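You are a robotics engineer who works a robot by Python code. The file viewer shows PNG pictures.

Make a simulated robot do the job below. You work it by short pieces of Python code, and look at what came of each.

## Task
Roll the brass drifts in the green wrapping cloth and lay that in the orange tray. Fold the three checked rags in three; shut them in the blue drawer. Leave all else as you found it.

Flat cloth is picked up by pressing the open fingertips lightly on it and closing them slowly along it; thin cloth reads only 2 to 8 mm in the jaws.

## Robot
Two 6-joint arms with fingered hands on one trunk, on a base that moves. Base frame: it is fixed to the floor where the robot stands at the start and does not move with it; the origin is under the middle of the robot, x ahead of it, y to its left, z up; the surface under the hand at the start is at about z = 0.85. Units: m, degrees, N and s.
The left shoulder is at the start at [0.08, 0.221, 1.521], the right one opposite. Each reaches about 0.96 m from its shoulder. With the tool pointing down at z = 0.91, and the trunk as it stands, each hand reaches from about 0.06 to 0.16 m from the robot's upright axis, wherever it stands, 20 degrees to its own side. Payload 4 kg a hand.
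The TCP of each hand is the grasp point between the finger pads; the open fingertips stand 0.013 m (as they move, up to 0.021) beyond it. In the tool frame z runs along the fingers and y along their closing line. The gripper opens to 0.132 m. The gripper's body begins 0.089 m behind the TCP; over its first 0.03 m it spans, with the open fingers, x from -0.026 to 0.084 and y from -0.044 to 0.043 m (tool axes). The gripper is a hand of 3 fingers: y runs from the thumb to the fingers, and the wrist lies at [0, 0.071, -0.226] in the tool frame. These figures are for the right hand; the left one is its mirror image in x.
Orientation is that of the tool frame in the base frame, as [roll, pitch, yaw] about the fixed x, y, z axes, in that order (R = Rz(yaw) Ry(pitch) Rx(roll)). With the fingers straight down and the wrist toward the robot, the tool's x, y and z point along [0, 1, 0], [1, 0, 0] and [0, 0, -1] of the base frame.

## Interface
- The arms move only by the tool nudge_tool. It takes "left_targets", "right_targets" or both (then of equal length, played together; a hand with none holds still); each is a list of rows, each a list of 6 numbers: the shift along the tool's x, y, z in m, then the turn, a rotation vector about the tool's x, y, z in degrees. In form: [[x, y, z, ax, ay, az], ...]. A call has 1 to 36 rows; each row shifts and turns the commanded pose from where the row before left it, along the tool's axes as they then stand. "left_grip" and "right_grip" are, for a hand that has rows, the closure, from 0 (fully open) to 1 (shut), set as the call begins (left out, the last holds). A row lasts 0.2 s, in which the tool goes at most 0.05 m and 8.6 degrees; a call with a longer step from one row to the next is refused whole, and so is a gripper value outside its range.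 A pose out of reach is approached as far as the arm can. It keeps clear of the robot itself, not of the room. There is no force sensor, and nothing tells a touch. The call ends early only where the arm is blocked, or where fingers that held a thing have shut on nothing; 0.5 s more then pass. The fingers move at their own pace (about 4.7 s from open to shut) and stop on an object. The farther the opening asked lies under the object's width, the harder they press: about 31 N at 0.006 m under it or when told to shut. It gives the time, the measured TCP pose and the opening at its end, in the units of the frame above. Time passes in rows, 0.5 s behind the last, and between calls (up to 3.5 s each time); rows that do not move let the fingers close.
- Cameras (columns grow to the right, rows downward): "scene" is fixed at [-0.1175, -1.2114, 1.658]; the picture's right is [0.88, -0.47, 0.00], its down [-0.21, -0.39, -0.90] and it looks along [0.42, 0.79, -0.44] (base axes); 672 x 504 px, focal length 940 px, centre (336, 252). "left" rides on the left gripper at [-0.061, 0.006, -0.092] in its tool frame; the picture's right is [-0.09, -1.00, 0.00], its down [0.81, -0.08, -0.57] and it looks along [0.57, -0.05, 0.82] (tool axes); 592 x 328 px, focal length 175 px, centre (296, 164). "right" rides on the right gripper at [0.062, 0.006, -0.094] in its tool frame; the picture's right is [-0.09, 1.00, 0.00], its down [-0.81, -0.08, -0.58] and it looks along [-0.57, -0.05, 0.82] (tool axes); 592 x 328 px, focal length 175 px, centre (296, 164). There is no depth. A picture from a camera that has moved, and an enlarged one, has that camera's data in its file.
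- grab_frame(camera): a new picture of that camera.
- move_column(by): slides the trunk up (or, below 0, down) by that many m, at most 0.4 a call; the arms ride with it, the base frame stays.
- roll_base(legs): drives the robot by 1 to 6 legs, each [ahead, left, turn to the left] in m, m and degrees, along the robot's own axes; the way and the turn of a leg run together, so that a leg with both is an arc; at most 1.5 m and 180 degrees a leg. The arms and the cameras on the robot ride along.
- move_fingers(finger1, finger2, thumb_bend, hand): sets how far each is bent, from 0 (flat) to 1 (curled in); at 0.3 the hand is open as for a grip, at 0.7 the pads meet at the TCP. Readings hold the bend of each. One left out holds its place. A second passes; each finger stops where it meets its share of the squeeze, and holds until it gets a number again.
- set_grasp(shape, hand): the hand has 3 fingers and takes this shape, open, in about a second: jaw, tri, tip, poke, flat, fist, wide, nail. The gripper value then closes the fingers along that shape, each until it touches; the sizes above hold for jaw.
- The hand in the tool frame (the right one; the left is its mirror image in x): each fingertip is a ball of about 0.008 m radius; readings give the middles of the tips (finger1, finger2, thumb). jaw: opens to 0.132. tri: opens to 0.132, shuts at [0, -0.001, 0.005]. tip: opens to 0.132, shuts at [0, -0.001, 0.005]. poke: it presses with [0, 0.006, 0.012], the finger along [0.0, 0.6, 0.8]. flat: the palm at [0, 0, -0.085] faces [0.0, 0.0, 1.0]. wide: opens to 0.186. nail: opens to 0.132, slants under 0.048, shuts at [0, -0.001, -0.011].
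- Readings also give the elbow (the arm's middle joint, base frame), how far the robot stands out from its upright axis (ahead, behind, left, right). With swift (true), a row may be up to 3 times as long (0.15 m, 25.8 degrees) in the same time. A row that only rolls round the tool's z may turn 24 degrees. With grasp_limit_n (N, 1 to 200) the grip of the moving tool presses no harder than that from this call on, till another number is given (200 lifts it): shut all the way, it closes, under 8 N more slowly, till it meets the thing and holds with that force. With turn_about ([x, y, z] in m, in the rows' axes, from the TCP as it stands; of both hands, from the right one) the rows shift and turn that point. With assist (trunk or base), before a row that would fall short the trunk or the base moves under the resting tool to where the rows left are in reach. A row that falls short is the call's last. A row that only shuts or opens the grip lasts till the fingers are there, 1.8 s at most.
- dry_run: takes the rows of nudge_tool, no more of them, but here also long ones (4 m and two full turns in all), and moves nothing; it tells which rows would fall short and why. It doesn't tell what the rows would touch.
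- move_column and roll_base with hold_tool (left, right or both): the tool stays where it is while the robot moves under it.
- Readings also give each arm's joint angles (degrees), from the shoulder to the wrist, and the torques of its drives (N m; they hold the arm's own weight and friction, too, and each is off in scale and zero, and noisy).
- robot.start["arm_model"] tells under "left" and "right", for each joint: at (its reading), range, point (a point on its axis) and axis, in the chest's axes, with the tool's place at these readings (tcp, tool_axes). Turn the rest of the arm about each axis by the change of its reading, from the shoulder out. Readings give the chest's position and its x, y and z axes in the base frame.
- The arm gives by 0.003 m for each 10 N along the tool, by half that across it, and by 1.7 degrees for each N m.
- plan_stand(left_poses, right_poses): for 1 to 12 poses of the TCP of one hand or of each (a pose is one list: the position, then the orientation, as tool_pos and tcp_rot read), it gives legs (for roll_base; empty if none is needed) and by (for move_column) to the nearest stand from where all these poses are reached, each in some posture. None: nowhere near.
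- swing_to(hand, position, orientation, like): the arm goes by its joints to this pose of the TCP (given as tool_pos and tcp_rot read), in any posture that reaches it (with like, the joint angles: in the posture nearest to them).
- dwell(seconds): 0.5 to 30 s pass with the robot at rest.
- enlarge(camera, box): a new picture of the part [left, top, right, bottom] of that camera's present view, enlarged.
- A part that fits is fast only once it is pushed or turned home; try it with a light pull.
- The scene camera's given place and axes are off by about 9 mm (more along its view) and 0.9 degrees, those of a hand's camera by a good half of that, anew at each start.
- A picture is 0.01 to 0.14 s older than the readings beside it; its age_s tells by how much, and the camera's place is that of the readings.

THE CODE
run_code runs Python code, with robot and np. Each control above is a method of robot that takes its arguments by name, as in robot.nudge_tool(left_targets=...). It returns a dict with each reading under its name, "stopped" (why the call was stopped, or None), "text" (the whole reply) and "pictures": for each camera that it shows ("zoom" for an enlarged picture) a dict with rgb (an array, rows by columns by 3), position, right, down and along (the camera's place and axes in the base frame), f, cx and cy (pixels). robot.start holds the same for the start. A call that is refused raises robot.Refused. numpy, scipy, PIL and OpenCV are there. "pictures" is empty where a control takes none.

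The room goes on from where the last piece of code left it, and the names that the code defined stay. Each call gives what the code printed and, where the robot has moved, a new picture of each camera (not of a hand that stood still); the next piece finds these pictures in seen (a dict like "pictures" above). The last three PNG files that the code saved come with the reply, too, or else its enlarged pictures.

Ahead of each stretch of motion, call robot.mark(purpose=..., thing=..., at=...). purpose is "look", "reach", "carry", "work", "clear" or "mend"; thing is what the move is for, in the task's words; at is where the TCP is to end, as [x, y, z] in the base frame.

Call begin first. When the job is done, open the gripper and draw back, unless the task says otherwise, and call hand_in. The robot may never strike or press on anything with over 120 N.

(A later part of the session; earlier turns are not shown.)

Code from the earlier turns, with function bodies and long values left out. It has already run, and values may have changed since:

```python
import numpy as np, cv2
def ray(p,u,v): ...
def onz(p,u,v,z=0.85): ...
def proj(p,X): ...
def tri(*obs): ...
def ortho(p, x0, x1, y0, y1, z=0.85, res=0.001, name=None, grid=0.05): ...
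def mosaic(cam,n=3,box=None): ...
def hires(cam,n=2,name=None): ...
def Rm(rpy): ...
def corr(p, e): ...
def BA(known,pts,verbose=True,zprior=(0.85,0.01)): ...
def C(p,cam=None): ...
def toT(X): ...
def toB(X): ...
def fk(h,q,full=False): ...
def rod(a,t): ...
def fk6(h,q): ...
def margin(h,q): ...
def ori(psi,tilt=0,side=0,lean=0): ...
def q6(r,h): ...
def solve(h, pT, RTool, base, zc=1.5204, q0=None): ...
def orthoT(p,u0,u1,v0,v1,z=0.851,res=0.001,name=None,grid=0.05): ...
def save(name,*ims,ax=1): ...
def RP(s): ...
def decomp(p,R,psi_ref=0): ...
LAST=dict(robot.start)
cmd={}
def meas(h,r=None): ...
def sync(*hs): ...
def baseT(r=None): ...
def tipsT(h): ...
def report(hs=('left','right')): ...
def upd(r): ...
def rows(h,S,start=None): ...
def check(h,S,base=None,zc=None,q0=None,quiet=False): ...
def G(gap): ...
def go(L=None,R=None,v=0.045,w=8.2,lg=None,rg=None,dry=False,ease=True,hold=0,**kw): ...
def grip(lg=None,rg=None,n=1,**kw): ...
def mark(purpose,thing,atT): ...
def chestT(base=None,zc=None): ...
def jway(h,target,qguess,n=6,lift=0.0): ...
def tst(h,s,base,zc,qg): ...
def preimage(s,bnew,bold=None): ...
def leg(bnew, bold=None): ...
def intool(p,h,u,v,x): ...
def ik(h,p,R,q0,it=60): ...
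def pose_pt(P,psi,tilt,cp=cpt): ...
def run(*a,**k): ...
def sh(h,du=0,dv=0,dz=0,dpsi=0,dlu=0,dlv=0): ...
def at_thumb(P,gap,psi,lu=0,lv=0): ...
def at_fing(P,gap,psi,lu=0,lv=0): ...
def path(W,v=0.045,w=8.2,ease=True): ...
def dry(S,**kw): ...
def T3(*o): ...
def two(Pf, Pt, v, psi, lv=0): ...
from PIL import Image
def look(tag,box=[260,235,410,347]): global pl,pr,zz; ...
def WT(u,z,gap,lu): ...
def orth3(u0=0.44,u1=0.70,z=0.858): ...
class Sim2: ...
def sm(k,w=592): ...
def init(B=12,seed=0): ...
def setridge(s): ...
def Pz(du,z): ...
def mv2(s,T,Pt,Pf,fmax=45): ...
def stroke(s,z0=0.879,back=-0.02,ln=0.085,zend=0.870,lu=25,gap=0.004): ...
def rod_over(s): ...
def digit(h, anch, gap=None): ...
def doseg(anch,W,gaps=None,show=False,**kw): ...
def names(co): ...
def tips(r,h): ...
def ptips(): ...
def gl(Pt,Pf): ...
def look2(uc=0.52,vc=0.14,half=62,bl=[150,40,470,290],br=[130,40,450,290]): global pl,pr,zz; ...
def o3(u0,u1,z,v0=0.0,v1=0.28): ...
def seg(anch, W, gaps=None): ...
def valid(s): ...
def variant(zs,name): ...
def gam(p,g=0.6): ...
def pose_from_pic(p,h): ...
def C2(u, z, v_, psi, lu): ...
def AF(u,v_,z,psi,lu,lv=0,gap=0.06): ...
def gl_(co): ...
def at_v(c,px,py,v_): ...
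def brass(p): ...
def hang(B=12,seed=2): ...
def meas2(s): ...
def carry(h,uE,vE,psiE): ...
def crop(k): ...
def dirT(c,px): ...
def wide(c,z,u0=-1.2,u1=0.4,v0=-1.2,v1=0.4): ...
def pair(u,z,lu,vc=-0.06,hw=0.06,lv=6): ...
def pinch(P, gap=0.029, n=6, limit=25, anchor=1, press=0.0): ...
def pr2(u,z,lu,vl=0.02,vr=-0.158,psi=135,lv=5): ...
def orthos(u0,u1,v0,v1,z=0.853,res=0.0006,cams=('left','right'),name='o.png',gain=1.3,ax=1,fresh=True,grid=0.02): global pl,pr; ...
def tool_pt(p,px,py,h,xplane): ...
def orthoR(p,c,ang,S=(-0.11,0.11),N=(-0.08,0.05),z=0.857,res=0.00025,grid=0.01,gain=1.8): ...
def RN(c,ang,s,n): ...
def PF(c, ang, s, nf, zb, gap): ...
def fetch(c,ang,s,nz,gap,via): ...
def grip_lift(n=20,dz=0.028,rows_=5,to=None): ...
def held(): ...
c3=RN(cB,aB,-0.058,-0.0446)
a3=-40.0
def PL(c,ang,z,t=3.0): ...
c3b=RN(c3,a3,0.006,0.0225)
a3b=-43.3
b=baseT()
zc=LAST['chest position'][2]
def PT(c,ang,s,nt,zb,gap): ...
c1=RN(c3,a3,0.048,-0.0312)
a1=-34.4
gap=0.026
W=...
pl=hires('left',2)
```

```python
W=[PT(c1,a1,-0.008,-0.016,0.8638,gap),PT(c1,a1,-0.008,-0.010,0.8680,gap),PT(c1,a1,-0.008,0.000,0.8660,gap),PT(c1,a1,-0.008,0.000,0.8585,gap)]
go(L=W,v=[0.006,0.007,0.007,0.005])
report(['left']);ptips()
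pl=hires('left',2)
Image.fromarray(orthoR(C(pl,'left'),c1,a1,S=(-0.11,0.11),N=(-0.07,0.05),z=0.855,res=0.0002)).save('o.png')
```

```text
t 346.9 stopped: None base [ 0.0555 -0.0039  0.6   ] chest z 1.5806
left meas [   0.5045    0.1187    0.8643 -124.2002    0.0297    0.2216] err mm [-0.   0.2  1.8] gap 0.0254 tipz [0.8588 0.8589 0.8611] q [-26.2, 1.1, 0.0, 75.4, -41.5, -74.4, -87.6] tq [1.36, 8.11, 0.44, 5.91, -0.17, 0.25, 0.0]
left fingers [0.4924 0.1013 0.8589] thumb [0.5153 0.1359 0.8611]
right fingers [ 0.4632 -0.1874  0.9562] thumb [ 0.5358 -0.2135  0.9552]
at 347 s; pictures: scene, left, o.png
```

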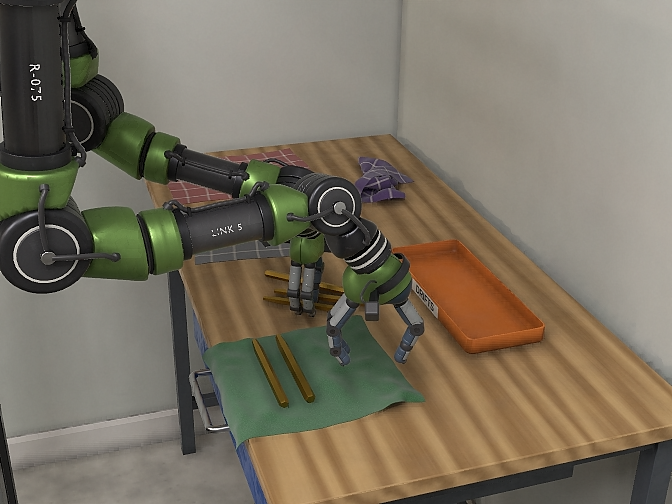

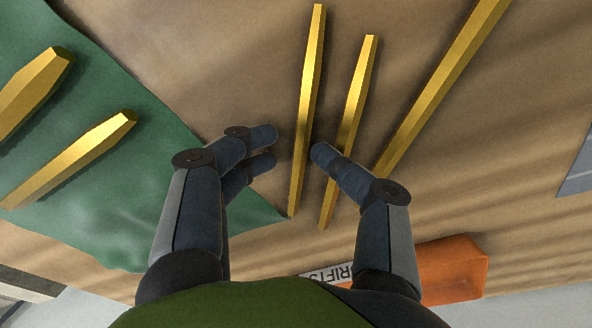

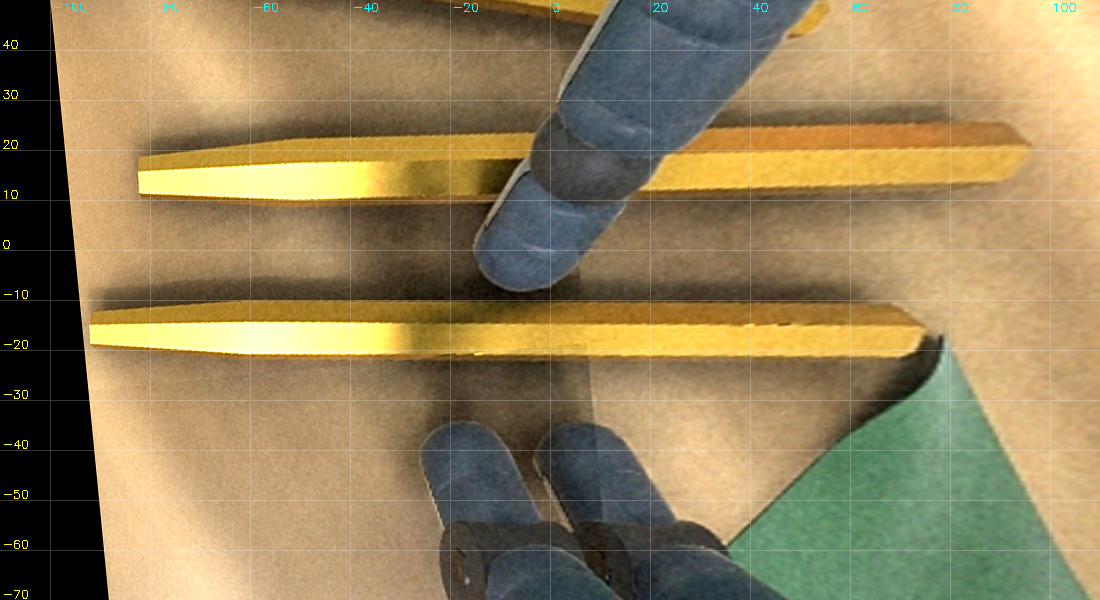

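```python
c1b=RN(c1,a1,-0.005,-0.016)
P0=[c1b[0],c1b[1],0.8632,a1-90,-0.6,-0.8]
S={'left':np.array([cmd['left']+(np.array(P0)-cmd['left'])*min(1,k/2) for k in range(1,5)])}
run(S,lg=1.0,grasp_limit_n=8)
report(['left']);print(held())
W=[[0.455,0.160,0.8632,-126,-0.6,-0.8],[0.402,0.170,0.8632,-146,-0.8,-0.5],[0.362,0.176,0.8632,-172,-1,0],[0.337,0.177,0.8632,-180,-1,0]]
S=path({'left':W},[0.022,0.025,0.022,0.012],7)
if dry(S) and LAST['left_finger_gap']>0.006:
    mark('carry','brass drifts',W[-1])
    run(S);report(['left']);ptips()
    orthos(0.28,0.42,0.04,0.30,z=0.855,res=0.00025,cams=('left',),grid=0.01)
```

```text
t 348.5 stopped: None base [ 0.0557 -0.004   0.6   ] chest z 1.5805
left meas [   0.5111    0.1216    0.8637 -124.3017   -0.3983   -0.9388] err mm [ 0.7 -0.2  0.5] gap 0.0103 tipz [0.8585 0.859  0.8608] q [-24.7, 1.7, 0.0, 75.0, -40.3, -73.2, -89.0] tq [1.31, 7.86, 0.44, 6.53, -0.16, -0.03, -0.12]
(np.float64(-0.0007000000000000001), np.float64(0.4896955931292213), array([[-0.0118,  0.0104,  0.0053],
       [ 0.0116,  0.0102,  0.0049],
       [ 0.0003, -0.0117,  0.0027]]))
left n 13 margins [42, 42, 43, 45, 49, 48, 45, 43, 40, 37, 29, 23, 21] qend [ -17.  -32.  103.  -19.  -34. -151.] max dq [1. 4. 4. 4. 5. 9.] elbow/wrist max u,v [0.17 0.27 0.47 0.18]
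every row is in reach
t 351.4 stopped: None base [ 0.0555 -0.0039  0.6   ] chest z 1.5805
left meas [   0.3372    0.1773    0.8642 -179.9007   -0.7998   -0.1014] err mm [0.2 0.3 1. ] gap 0.0092 tipz [0.859  0.8595 0.8613] q [-17.7, -31.8, 0.0, 102.1, -19.7, -34.0, -149.8] tq [0.25, -3.33, 0.1, 7.05, 0.04, 0.31, 0.05]
left fingers [0.3269 0.1774 0.8592] thumb [0.3489 0.177  0.8613]
right fingers [ 0.4631 -0.1869  0.9563] thumb [ 0.5357 -0.213   0.9553]
at 351 s; pictures: scene, left, o.png
```

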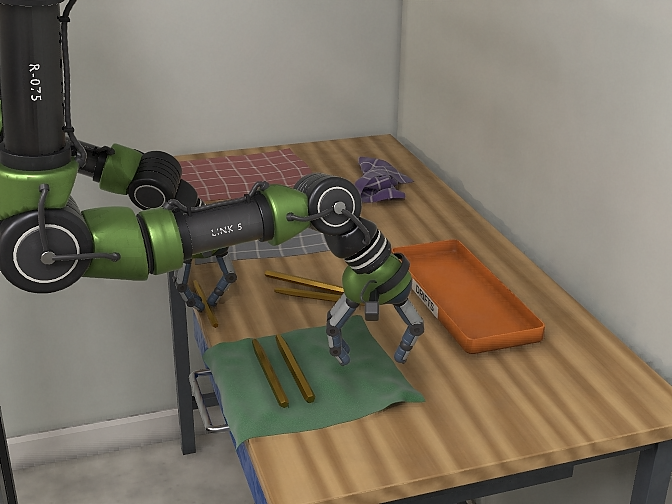

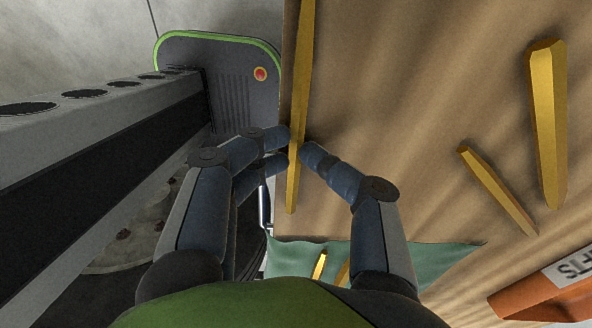

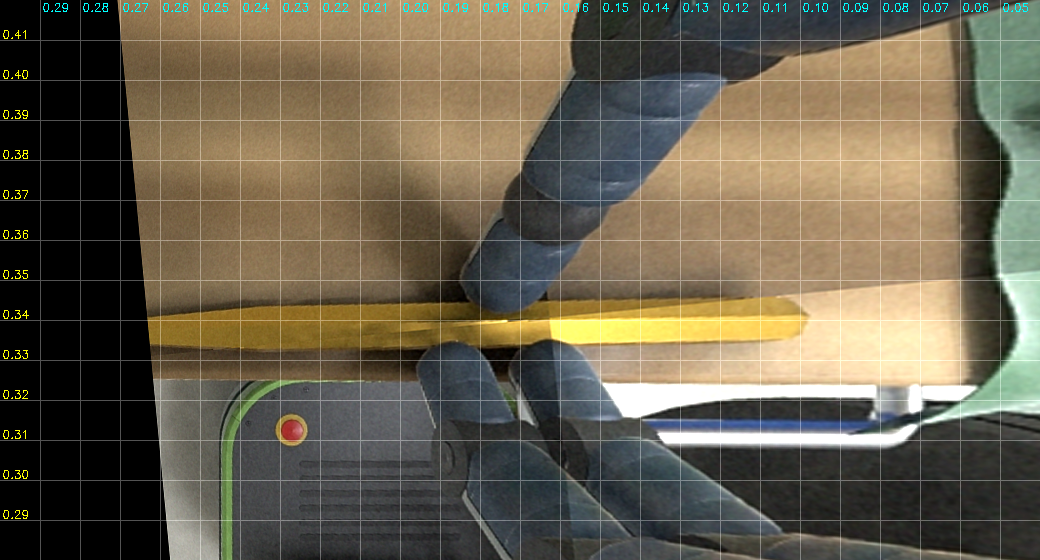

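```python
def edge_regrip(vv=0.177,psi=-181.2,uf=0.3155,zf=0.8478,lu=22,g0=0.018,g1=0.009,n=12):
    go(L=[[0.3305,vv,0.8632,psi,-1,0]],v=0.005)
    A=at_fing(np.array([uf-0.001,vv,zf+0.006]),g0,psi,11,0);B=at_fing(np.array([uf,vv,zf]),g0,psi,lu,0)
    S=path({'left':[[0.3295,vv,0.8632,psi,1,0],A,B]},[0.001,0.005,0.005],5)
    check('left',S['left'])
    run(S,lg=G(g0));report(['left']);ptips()
edge_regrip()
orthos(0.28,0.42,0.04,0.30,z=0.855,res=0.00025,cams=('left',),grid=0.01)
z=robot.enlarge(camera='scene',box=[150,255,262,339]);Image.fromarray(z['pictures']['zoom']['rgb']).save('b.png')
```

```text
left n 7 margins [21, 27, 30, 28, 28, 27, 27] qend [-44. -39.  96. -86. -36. -72.] max dq [ 7.  2.  2. 17.  6. 20.] elbow/wrist max u,v [-0.01  0.36  0.26  0.18]
t 354.1 stopped: None base [ 0.0555 -0.0039  0.6   ] chest z 1.5805
left meas [   0.3291    0.177     0.859  -181.058    21.9017   -0.097 ] err mm [-0.2  0.4  0.2] gap 0.0197 tipz [0.8488 0.8479 0.8624] q [-42.2, -38.1, 0.0, 94.7, -87.5, -35.4, -71.3] tq [0.51, -4.38, 0.11, 6.35, -0.46, -0.26, 0.02]
left fingers [0.3154 0.1775 0.8483] thumb [0.3462 0.1762 0.8624]
right fingers [ 0.4632 -0.1865  0.9564] thumb [ 0.5359 -0.2125  0.9554]
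at 354 s; pictures: scene, left, o.png, b.png
```

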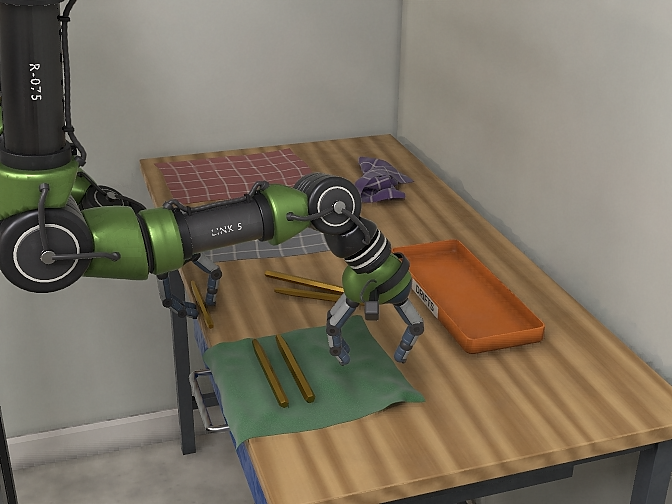

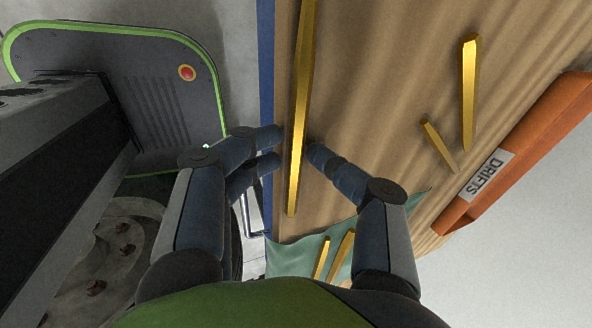

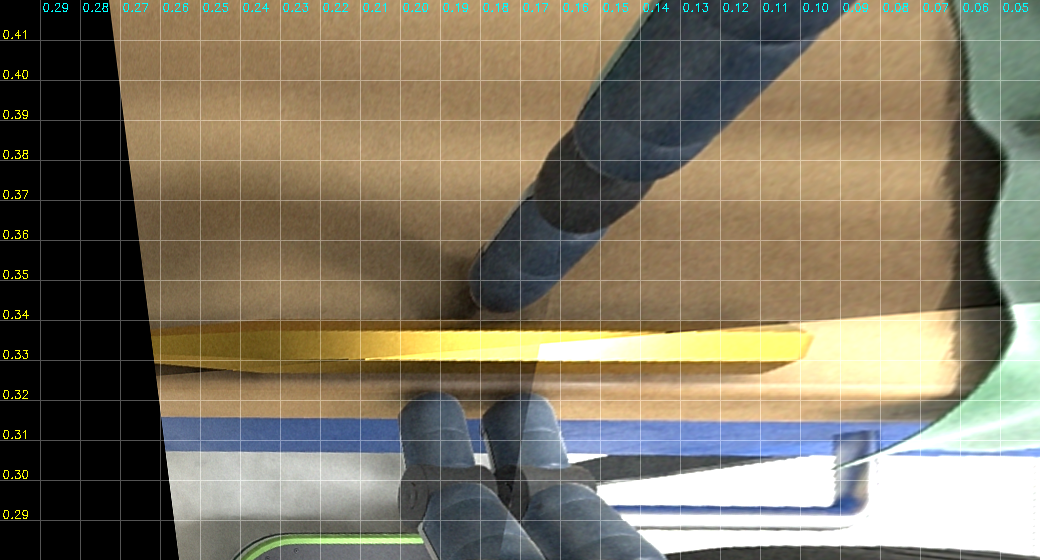

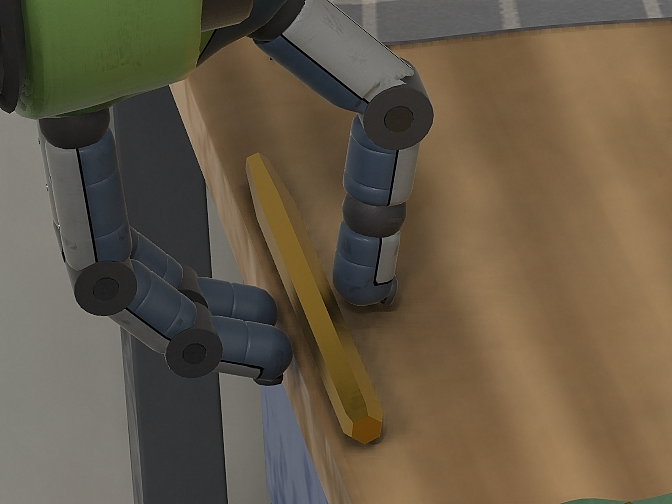

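```python
def edge_close(n=14,d=0.0035):
    c0=cmd['left'].copy();a=np.radians(c0[4]);dv_=np.array([-np.cos(a),0,-np.sin(a),0,0,0])*d
    run({'left':np.array([c0+dv_*min(1,k/1.5) for k in range(1,5)])},lg=1.0,grasp_limit_n=n)
    report(['left']);ptips();print(held())
edge_close()
z=robot.enlarge(camera='scene',box=[150,255,262,339]);Image.fromarray(z['pictures']['zoom']['rgb']).save('b.png')
```

```text
t 355.4 stopped: None base [ 0.0555 -0.0039  0.6   ] chest z 1.5805
left meas [   0.3256    0.1775    0.8571 -181.058    21.9017   -0.097 ] err mm [-0.5  0.9 -0.4] gap 0.0124 tipz [0.8493 0.8493 0.8601] q [-44.0, -38.2, 0.0, 94.3, -87.1, -36.9, -70.4] tq [0.45, -4.27, -0.01, 7.84, -0.57, -0.5, -0.09]
left fingers [0.317  0.1776 0.8493] thumb [0.3372 0.1774 0.8601]
right fingers [ 0.4631 -0.1866  0.9564] thumb [ 0.5358 -0.2127  0.9554]
(np.float64(-0.0005000000000000004), np.float64(1.3859178508121917), array([[-0.0123,  0.0112,  0.004 ],
       [ 0.0125,  0.0106,  0.0041],
       [-0.0001, -0.0119,  0.0016]]))
at 355 s; pictures: scene, left, b.png
```

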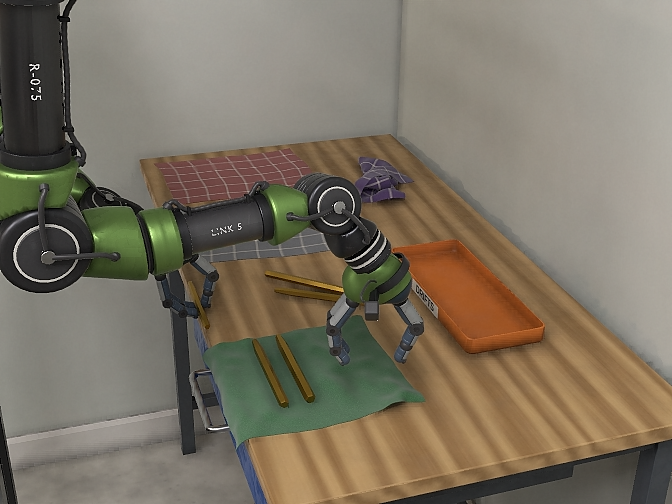

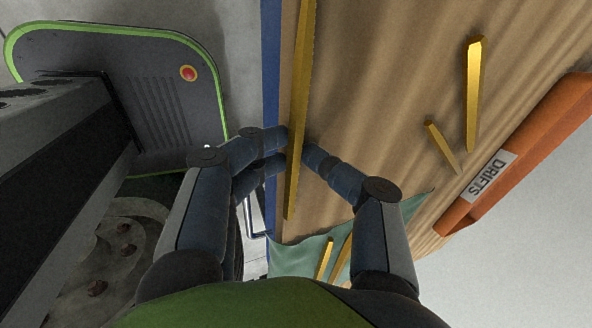

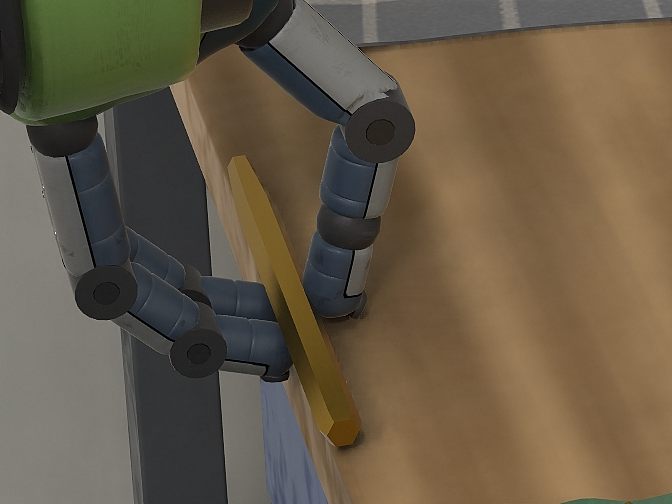

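```python
mark('carry','brass drifts',[0.409,-0.058,0.876])
go(L=[sh('left',dz=0.010,du=0.001),sh('left',dz=0.020,du=0.012,dv=-0.004),sh('left',dz=0.028,du=0.04,dv=-0.03,dlu=-4)],v=[0.006,0.01,0.018])
report(['left']);print(held())
z=robot.enlarge(camera='scene',box=[165,255,277,339]);Image.fromarray(z['pictures']['zoom']['rgb']).save('b.png')
```

```text
t 357.4 stopped: None base [ 0.0556 -0.004   0.6   ] chest z 1.5805
left meas [   0.3659    0.1469    0.8857 -181.4634   18.0042   -0.0531] err mm [-0.2  0.3  0.2] gap 0.0119 tipz [0.8777 0.878  0.8872] q [-36.7, -34.1, 0.0, 100.8, -66.6, -32.1, -97.1] tq [0.53, -3.14, 0.05, 8.35, -0.27, 0.16, -0.06]
(np.float64(-0.0009749999999999993), np.float64(1.6432806544927756), array([[-0.0121,  0.012 ,  0.0046],
       [ 0.0123,  0.0113,  0.0043],
       [-0.0006, -0.0136,  0.0028]]))
at 357 s; pictures: scene, left, b.png
```

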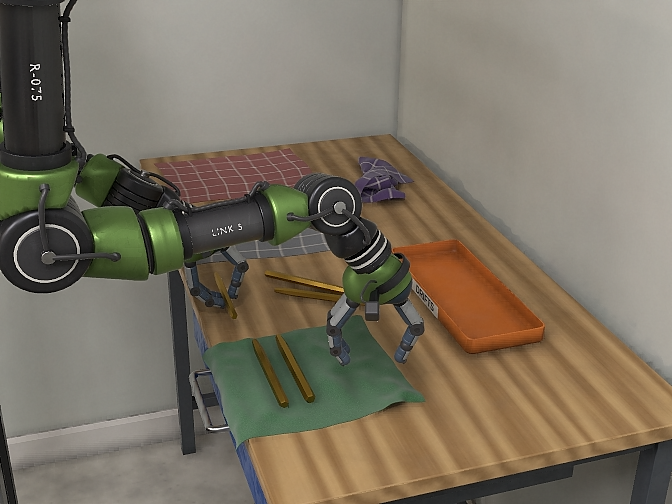

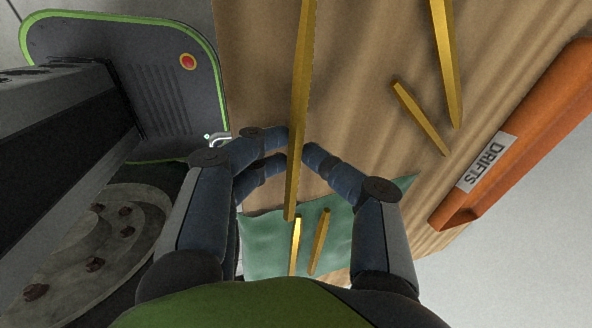

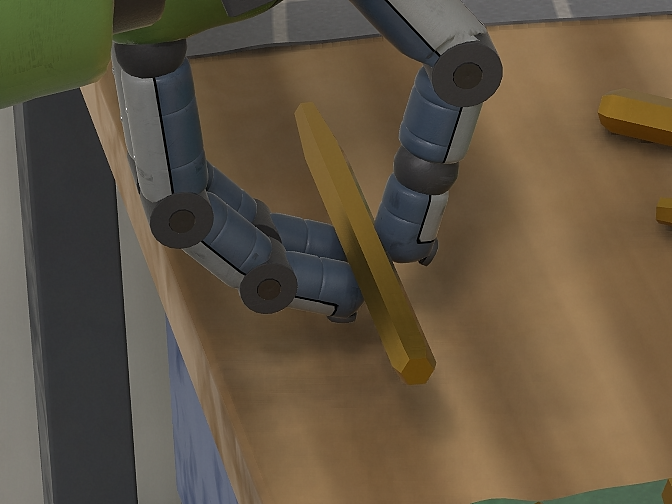

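```python
W=[[0.402,0.03,0.897,-181,10,0],[0.4105,-0.052,0.892,-181,5,0],[0.4110,-0.059,0.8795,-181,5,0]]
go(L=W,v=[0.035,0.03,0.008],w=6)
report(['left']);ptips()
orthos(0.34,0.48,-0.21,0.07,z=0.874,res=0.00025,cams=('left',),grid=0.01)
```

```text
t 359.8 stopped: None base [ 0.0555 -0.0039  0.6   ] chest z 1.5805
left meas [   0.4115   -0.0587    0.8792 -181.0089    5.1027    0.1104] err mm [ 0.5  0.3 -0.3] gap 0.012 tipz [0.8737 0.8736 0.8776] q [-56.3, -4.5, 0.0, 83.0, -43.6, -57.4, -107.8] tq [0.29, 7.52, 0.25, 8.25, -0.51, 0.29, 0.01]
left fingers [ 0.4014 -0.0588  0.8737] thumb [ 0.4253 -0.0583  0.8776]
right fingers [ 0.4635 -0.1875  0.9559] thumb [ 0.5361 -0.2135  0.9549]
at 360 s; pictures: scene, left, o.png
```

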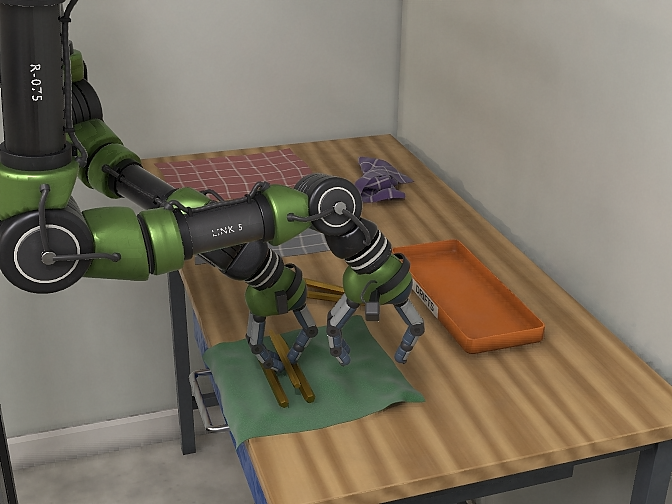

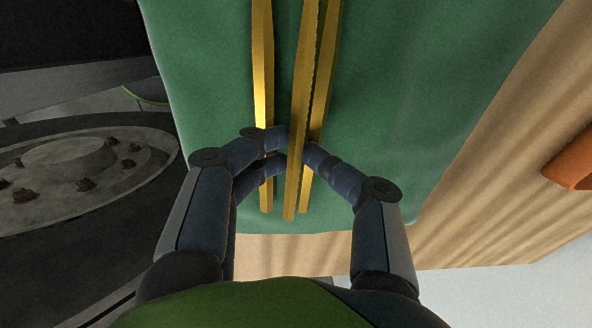

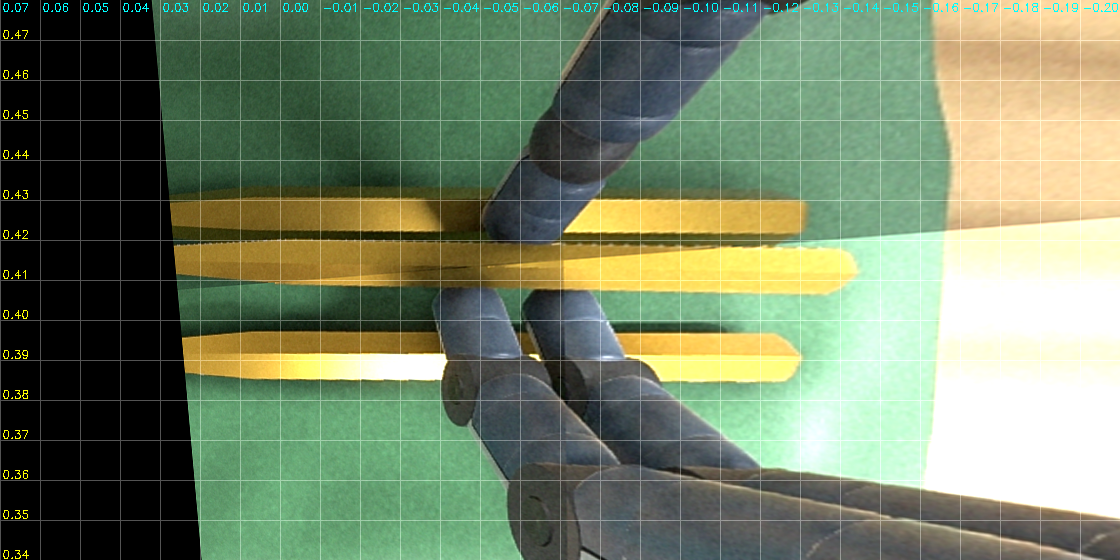

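```python
go(L=[[0.4115,-0.059,0.877,-180.3,5,0]],v=0.004)
c2=RN(c1,a1,0.011,0.017);a2=-32.8
gap=0.023
mark('clear','brass drifts',sh('left',dz=0.03))
run({'left':np.array([cmd['left']]*2)},lg=G(gap))
PD=PT(c2,a2,0,0.0175,0.8590,gap);print(PD)
mark('reach','brass drifts',PD)
go(L=[sh('left',dz=0.015),[0.47,0.045,0.905,-155,0,0],PT(c2,a2,0,0.0175,0.880,gap),PD],v=[0.015,0.045,0.045,0.009])
report(['left']);ptips()
pl=hires('left',2)
Image.fromarray(orthoR(C(pl,'left'),c2,a2,S=(-0.11,0.11),N=(-0.05,0.06),z=0.856,res=0.0002)).save('o.png')
z=robot.enlarge(camera='scene',box=[230,325,342,415]);Image.fromarray(z['pictures']['zoom']['rgb']).save('b.png')
```

```text
[   0.5406    0.1375    0.863  -122.8       0.        0.    ]
t 365.0 stopped: None base [ 0.0555 -0.0039  0.6   ] chest z 1.5806
left meas [   0.5407    0.1374    0.8641 -122.7001   -0.0301    0.1382] err mm [ 0.1 -0.   1.1] gap 0.0241 tipz [0.8593 0.8591 0.8605] q [-21.5, 5.6, 0.0, 70.1, -41.6, -71.7, -89.5] tq [0.52, 10.17, 0.3, 6.28, -0.11, 0.36, 0.11]
left fingers [0.5305 0.1214 0.8592] thumb [0.5517 0.1539 0.8605]
right fingers [ 0.4633 -0.1873  0.9561] thumb [ 0.536  -0.2133  0.9551]
at 365 s; pictures: scene, left, o.png, b.png
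```

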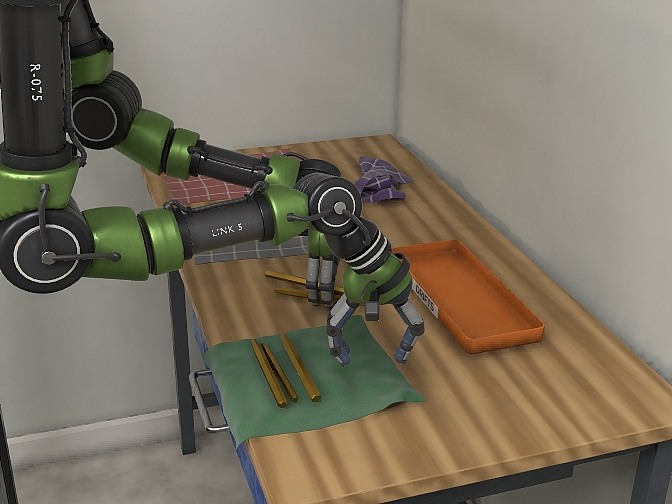

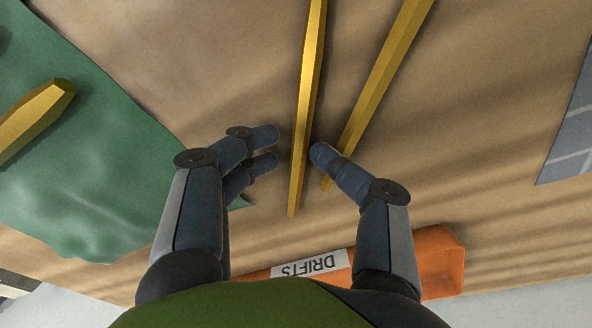

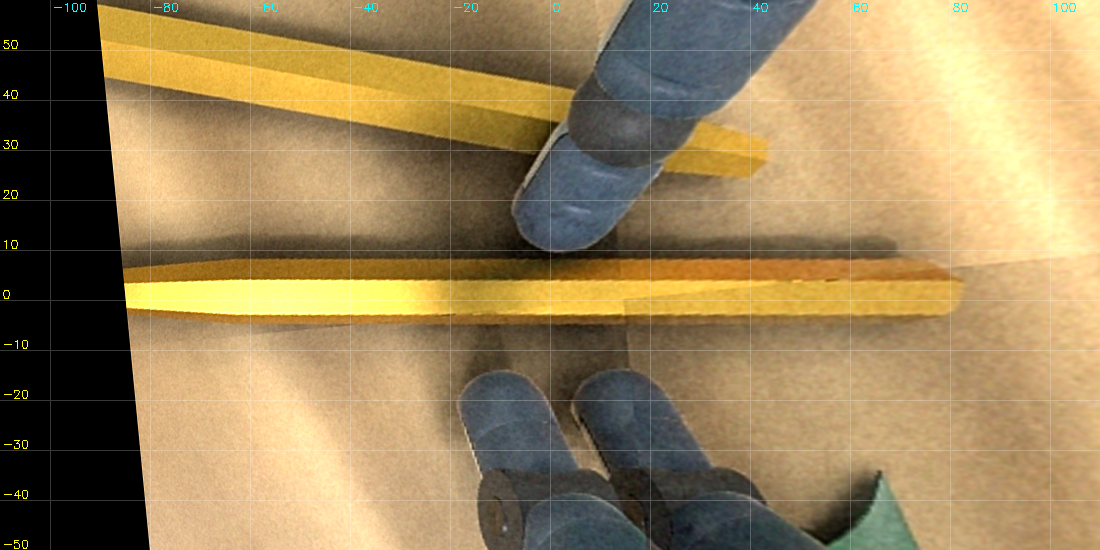

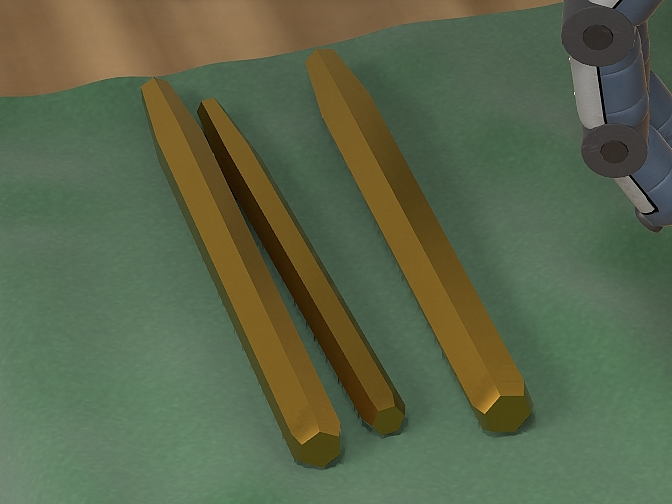

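```python
c2b=RN(c2,a2,0.0,0.002)
P0=[c2b[0],c2b[1],0.8630,a2-90,-0.6,-0.8]
run({'left':np.array([cmd['left']+(np.array(P0)-cmd['left'])*min(1,k/2) for k in range(1,4)])},lg=1.0,grasp_limit_n=8)
report(['left']);print(held())
W=[[0.47,0.170,0.8630,-125,-0.6,-0.8],[0.405,0.174,0.8630,-146,-0.8,-0.5],[0.362,0.177,0.8630,-172,-1,0],[0.335,0.177,0.8630,-181,-1,0]]
S=path({'left':W},[0.024,0.025,0.022,0.010],7)
if dry(S) and LAST['left_finger_gap']>0.006:
    mark('carry','brass drifts',W[-1])
    run(S);report(['left']);ptips()
    orthos(0.28,0.42,0.04,0.30,z=0.855,res=0.00025,cams=('left',),grid=0.01)
```

```text
t 366.2 stopped: None base [ 0.0555 -0.0039  0.6   ] chest z 1.5805
left meas [   0.544     0.1421    0.8641 -122.9986   -0.6034   -0.562 ] err mm [0.7 0.5 1.1] gap 0.0114 tipz [0.8594 0.8595 0.8596] q [-20.2, 5.9, 0.0, 70.0, -40.7, -70.9, -91.1] tq [0.32, 9.71, 0.2, 5.58, 0.21, 0.23, 0.01]
(np.float64(-0.0009750000000000002), np.float64(-2.1565626747147912), array([[-0.0123,  0.0118,  0.0049],
       [ 0.0116,  0.0127,  0.0047],
       [-0.0003, -0.0142,  0.0043]]))
left n 15 margins [44, 44, 44, 45, 47, 51, 48, 45, 43, 41, 38, 30, 25, 21, 19] qend [ -17.  -33.  103.  -18.  -34. -153.] max dq [1. 4. 4. 4. 5. 9.] elbow/wrist max u,v [0.19 0.27 0.5  0.18]
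every row is in reach
t 370.0 stopped: None base [ 0.0555 -0.0039  0.6   ] chest z 1.5805
left meas [   0.3356    0.1775    0.8641 -180.9008   -0.9015   -0.0858] err mm [0.6 0.5 1.1] gap 0.0103 tipz [0.8594 0.8596 0.8602] q [-17.5, -32.0, 0.0, 102.2, -18.5, -33.6, -151.7] tq [0.17, -3.59, 0.26, 5.85, 0.21, 0.43, 0.08]
left fingers [0.3233 0.1781 0.8595] thumb [0.3483 0.1764 0.8602]
right fingers [ 0.4632 -0.1869  0.9563] thumb [ 0.5358 -0.2129  0.9553]
at 370 s; pictures: scene, left, o.png
```

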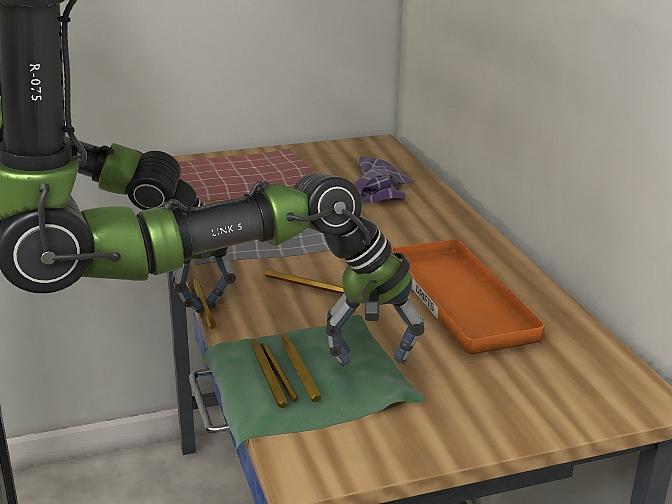

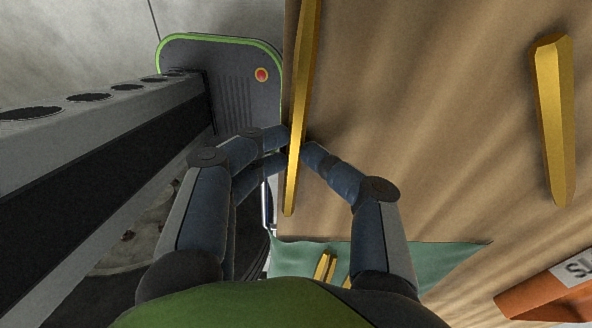

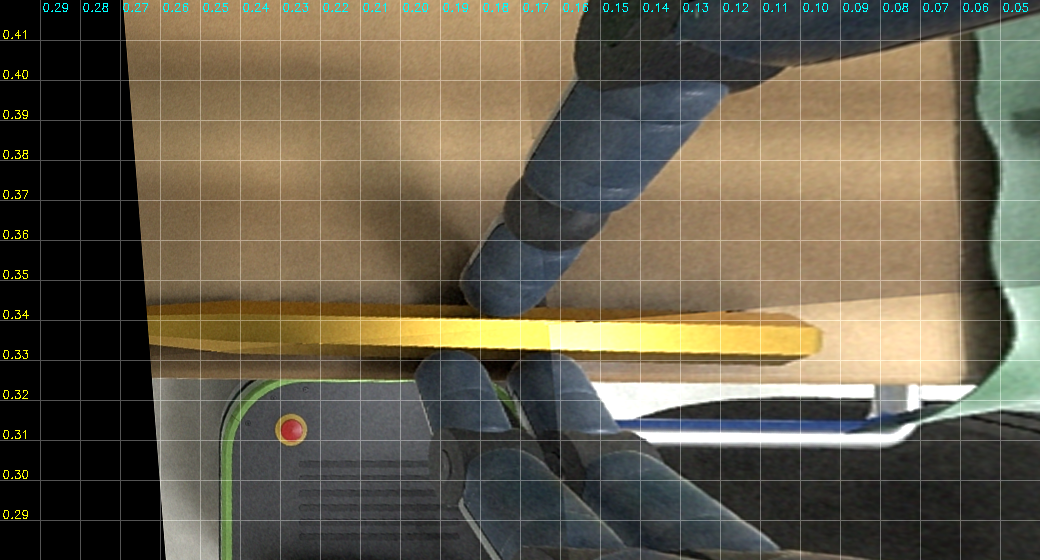

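```python
edge_regrip(vv=0.178,psi=-180.2,g0=0.019)
edge_close()
if 0.009<LAST['left_finger_gap']<0.016:
    go(L=[sh('left',dz=0.010,du=0.001),sh('left',dz=0.020,du=0.012,dv=-0.004),sh('left',dz=0.030,du=0.045,dv=-0.04,dlu=-5),[0.408,0.03,0.899,-180,9,0],[0.417,-0.052,0.894,-180,3,0],[0.4185,-0.060,0.884,-180,2,0]],v=[0.006,0.01,0.02,0.033,0.03,0.008],w=6)
    report(['left']);ptips();print(held())
    orthos(0.34,0.48,-0.21,0.07,z=0.858,res=0.00025,cams=('left',),grid=0.01)
    orthos(0.34,0.48,-0.21,0.07,z=0.880,res=0.00025,cams=('left',),grid=0.01,fresh=False,name='o2.png')
```

```text
left n 7 margins [22, 29, 30, 28, 28, 27, 27] qend [-43. -39.  96. -86. -37. -71.] max dq [ 7.  2.  2. 17.  6. 19.] elbow/wrist max u,v [-0.02  0.36  0.26  0.18]
t 372.5 stopped: None base [ 0.0555 -0.0039  0.6   ] chest z 1.5805
left meas [   0.3299    0.179     0.8591 -180.1      22.       -0.0384] err mm [0.  1.1 0.1] gap 0.021 tipz [0.8483 0.8474 0.862 ] q [-41.2, -38.1, 0.0, 94.7, -87.7, -35.2, -70.9] tq [0.1, -5.25, 0.22, 6.32, -0.44, -0.32, -0.02]
left fingers [0.3156 0.1791 0.8479] thumb [0.3476 0.1788 0.862 ]
right fingers [ 0.4632 -0.1865  0.9564] thumb [ 0.5359 -0.2125  0.9554]
t 373.6 stopped: None base [ 0.0555 -0.0039  0.6   ] chest z 1.5805
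left meas [   0.3261    0.1788    0.8572 -180.1      21.9      -0.0382] err mm [-0.5  0.9 -0.5] gap 0.0131 tipz [0.8493 0.8483 0.8605] q [-43.8, -38.2, 0.0, 94.3, -86.9, -37.3, -70.0] tq [0.73, -4.67, 0.1, 6.78, -0.47, -0.32, -0.05]
left fingers [0.3165 0.179  0.8488] thumb [0.3385 0.1787 0.8605]
right fingers [ 0.4631 -0.1867  0.9564] thumb [ 0.5358 -0.2128  0.9554]
(np.float64(-0.00032499999999999977), np.float64(0.24381035610408314), array([[-0.0119,  0.0121,  0.0037],
       [ 0.0116,  0.012 ,  0.0048],
       [ 0.0001, -0.0127,  0.0016]]))
t 377.0 stopped: None base [ 0.0555 -0.0039  0.6   ] chest z 1.5805
left meas [   0.4185   -0.0599    0.8835 -179.9       2.2       0.0038] err mm [ 0.   0.1 -0.5] gap 0.0132 tipz [0.8793 0.8792 0.8824] q [-54.0, -3.0, 0.0, 82.9, -39.4, -58.5, -111.6] tq [0.9, 8.25, 0.31, 7.99, -0.52, 0.4, 0.02]
left fingers [ 0.4065 -0.0601  0.8793] thumb [ 0.4313 -0.06    0.8824]
right fingers [ 0.4635 -0.1874  0.9561] thumb [ 0.5361 -0.2134  0.9551]
(np.float64(-0.0002500000000000002), np.float64(-0.4754727324478729), array([[-0.0119,  0.0121,  0.0037],
       [ 0.0122,  0.0123,  0.0038],
       [ 0.0001, -0.0127,  0.0016]]))
at 377 s; pictures: scene, left, o.png, o2.png
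```

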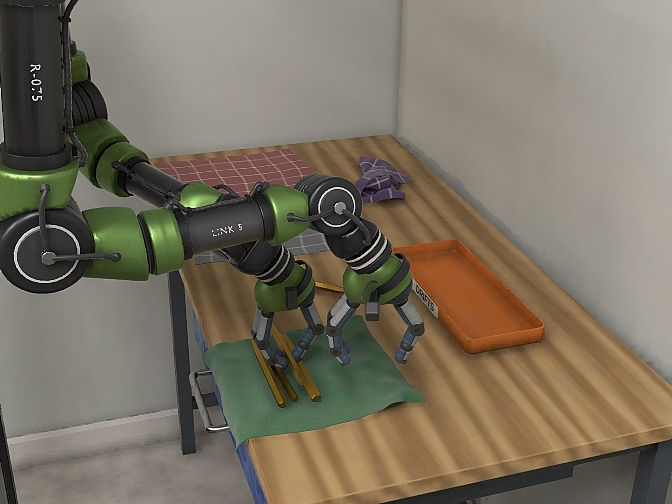

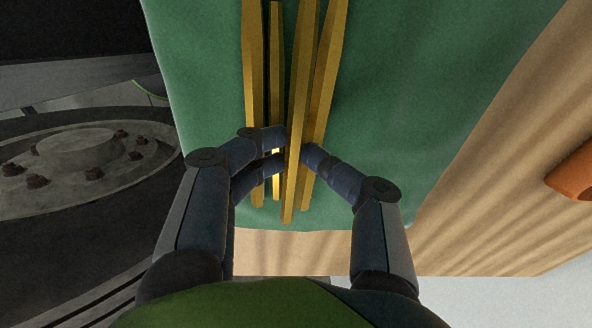

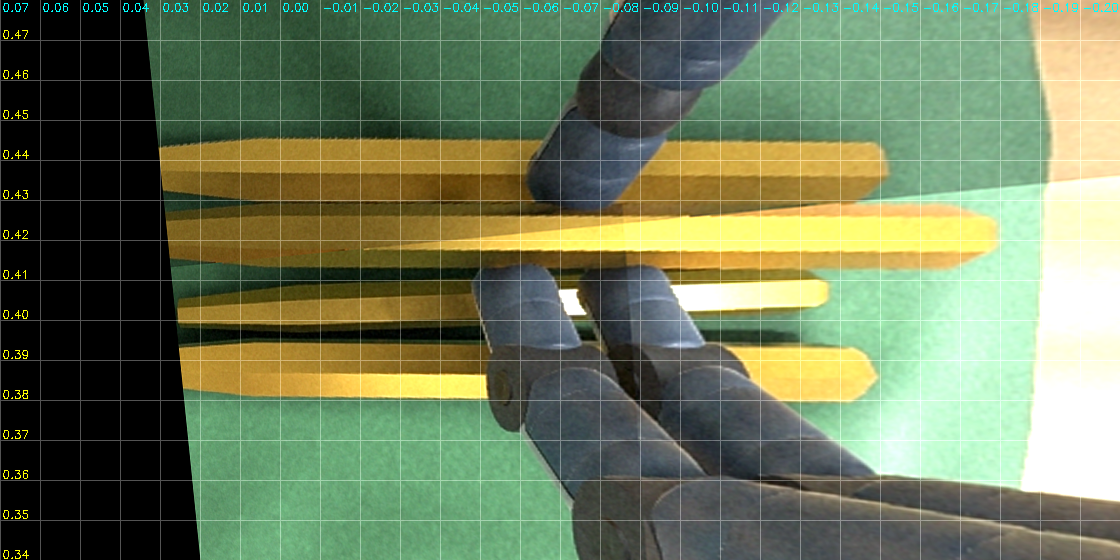

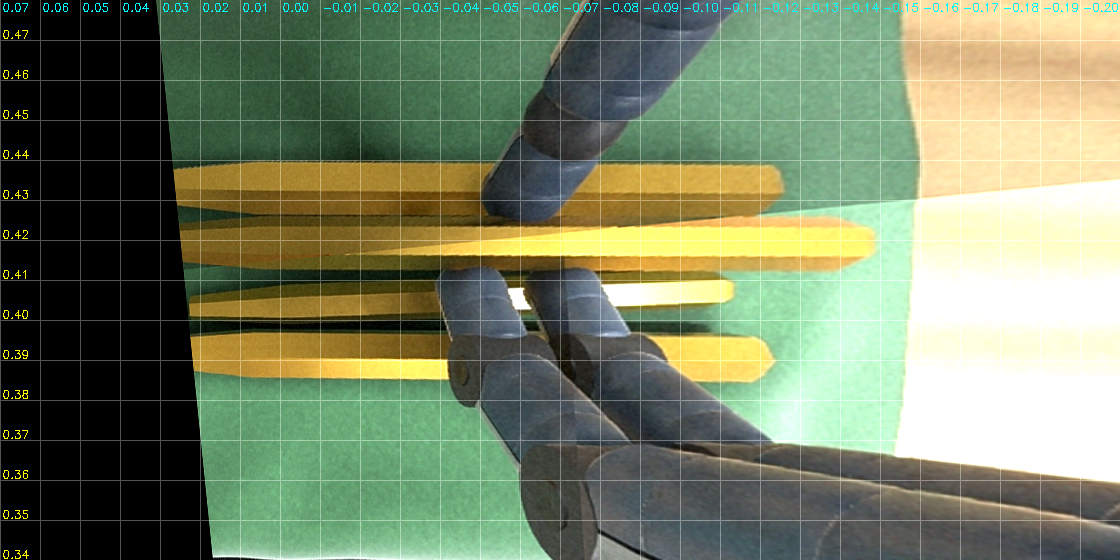

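```python
go(L=[[0.4180,-0.059,0.8762,-180,6,0]],v=0.005)
gap=0.024
mark('clear','brass drifts',sh('left',dz=0.03))
run({'left':np.array([sh('left',du=-0.002,dz=0.0005),sh('left',du=-0.003,dz=0.001)])},lg=G(gap))
PD=PL(c3b,a3b,0.8630,1.0)
mark('reach','brass drifts',PD)
go(L=[sh('left',dz=0.015),[0.46,0.07,0.905,-160,0,0],PL(c3b,a3b,0.885,1.0),PD],v=[0.015,0.045,0.045,0.009])
report(['left']);ptips()
pl=hires('left',2)
Image.fromarray(orthoR(C(pl,'left'),c3b,a3b,S=(-0.11,0.11),N=(-0.04,0.04),z=0.856,res=0.0002)).save('o.png')
z=robot.enlarge(camera='scene',box=[230,325,342,415]);Image.fromarray(z['pictures']['zoom']['rgb']).save('b.png')
```

```text
t 381.7 stopped: None base [ 0.0555 -0.0039  0.6   ] chest z 1.5806
left meas [   0.5264    0.2013    0.864  -133.1      -0.6149   -0.6571] err mm [0.5 1.  1. ] gap 0.0251 tipz [0.8585 0.859  0.861 ] q [-11.5, -1.2, 0.0, 78.3, -38.2, -60.0, -107.3] tq [0.13, 6.68, 0.1, 6.22, -0.03, 0.27, 0.05]
left fingers [0.5131 0.187  0.8588] thumb [0.5399 0.2157 0.861 ]
right fingers [ 0.4634 -0.1871  0.9561] thumb [ 0.5361 -0.2131  0.9551]
at 382 s; pictures: scene, left, o.png, b.png
```

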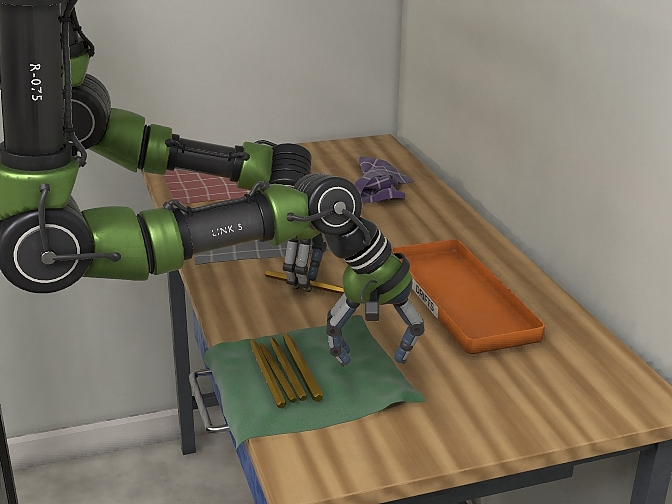

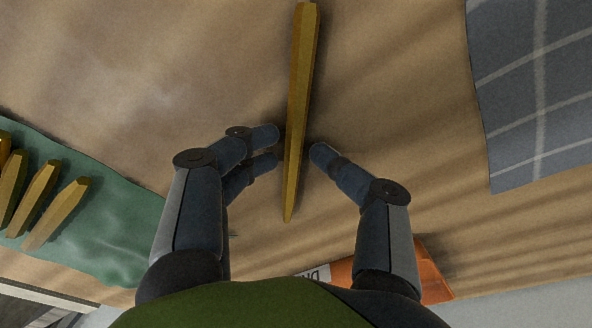

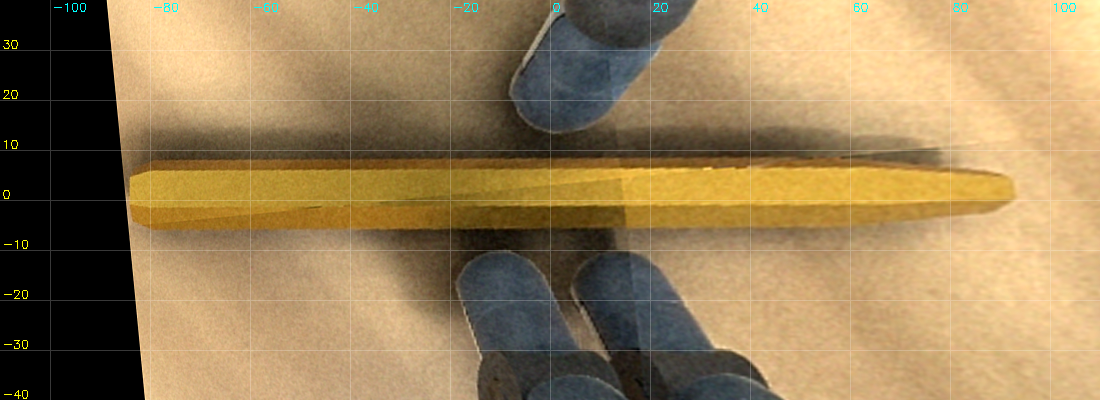

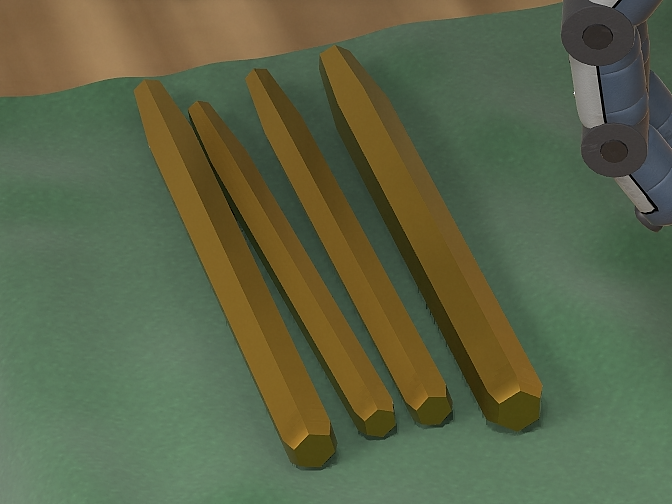

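```python
run({'left':np.array([cmd['left']]*3)},lg=1.0,grasp_limit_n=8)
report(['left']);print(held())
W=[[0.452,0.196,0.8630,-145,-0.8,-0.6],[0.387,0.185,0.8630,-166,-1,-0.2],[0.336,0.179,0.8630,-180.3,-1,0]]
S=path({'left':W},[0.024,0.024,0.014],7)
if dry(S) and LAST['left_finger_gap']>0.006:
    mark('carry','brass drifts',W[-1])
    run(S);report(['left']);ptips()
    orthos(0.28,0.42,0.04,0.30,z=0.856,res=0.00025,cams=('left',),grid=0.01)
```

```text
t 383.4 stopped: None base [ 0.0556 -0.004   0.6   ] chest z 1.5806
left meas [   0.5266    0.201     0.8639 -133.1      -0.6149   -0.6571] err mm [0.7 0.7 0.9] gap 0.0121 tipz [0.8589 0.8591 0.8602] q [-11.5, -1.2, 0.0, 78.3, -38.2, -59.9, -107.4] tq [0.61, 6.9, 0.14, 5.92, -0.07, 0.0, -0.07]
(np.float64(-0.0003499999999999996), np.float64(3.814074834290352), array([[-0.0122,  0.0133,  0.0052],
       [ 0.0118,  0.0117,  0.005 ],
       [ 0.0001, -0.0132,  0.0035]]))
left n 11 margins [55, 57, 54, 50, 47, 41, 35, 30, 26, 21, 19] qend [ -17.  -33.  103.  -18.  -34. -153.] max dq [1. 4. 4. 3. 4. 7.] elbow/wrist max u,v [0.15 0.26 0.47 0.18]
every row is in reach
t 386.3 stopped: None base [ 0.0555 -0.0039  0.6   ] chest z 1.5805
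left meas [   0.3373    0.1801    0.8641 -180.1      -0.8       0.0014] err mm [1.3 1.1 1.1] gap 0.0115 tipz [0.859  0.8593 0.8604] q [-16.7, -31.9, 0.0, 102.1, -18.6, -33.5, -151.7] tq [0.04, -4.45, -0.09, 5.49, 0.14, 0.12, 0.02]
left fingers [0.3251 0.1801 0.8591] thumb [0.3505 0.18   0.8604]
right fingers [ 0.4634 -0.187   0.9562] thumb [ 0.5361 -0.213   0.9552]
at 386 s; pictures: scene, left, o.png
```

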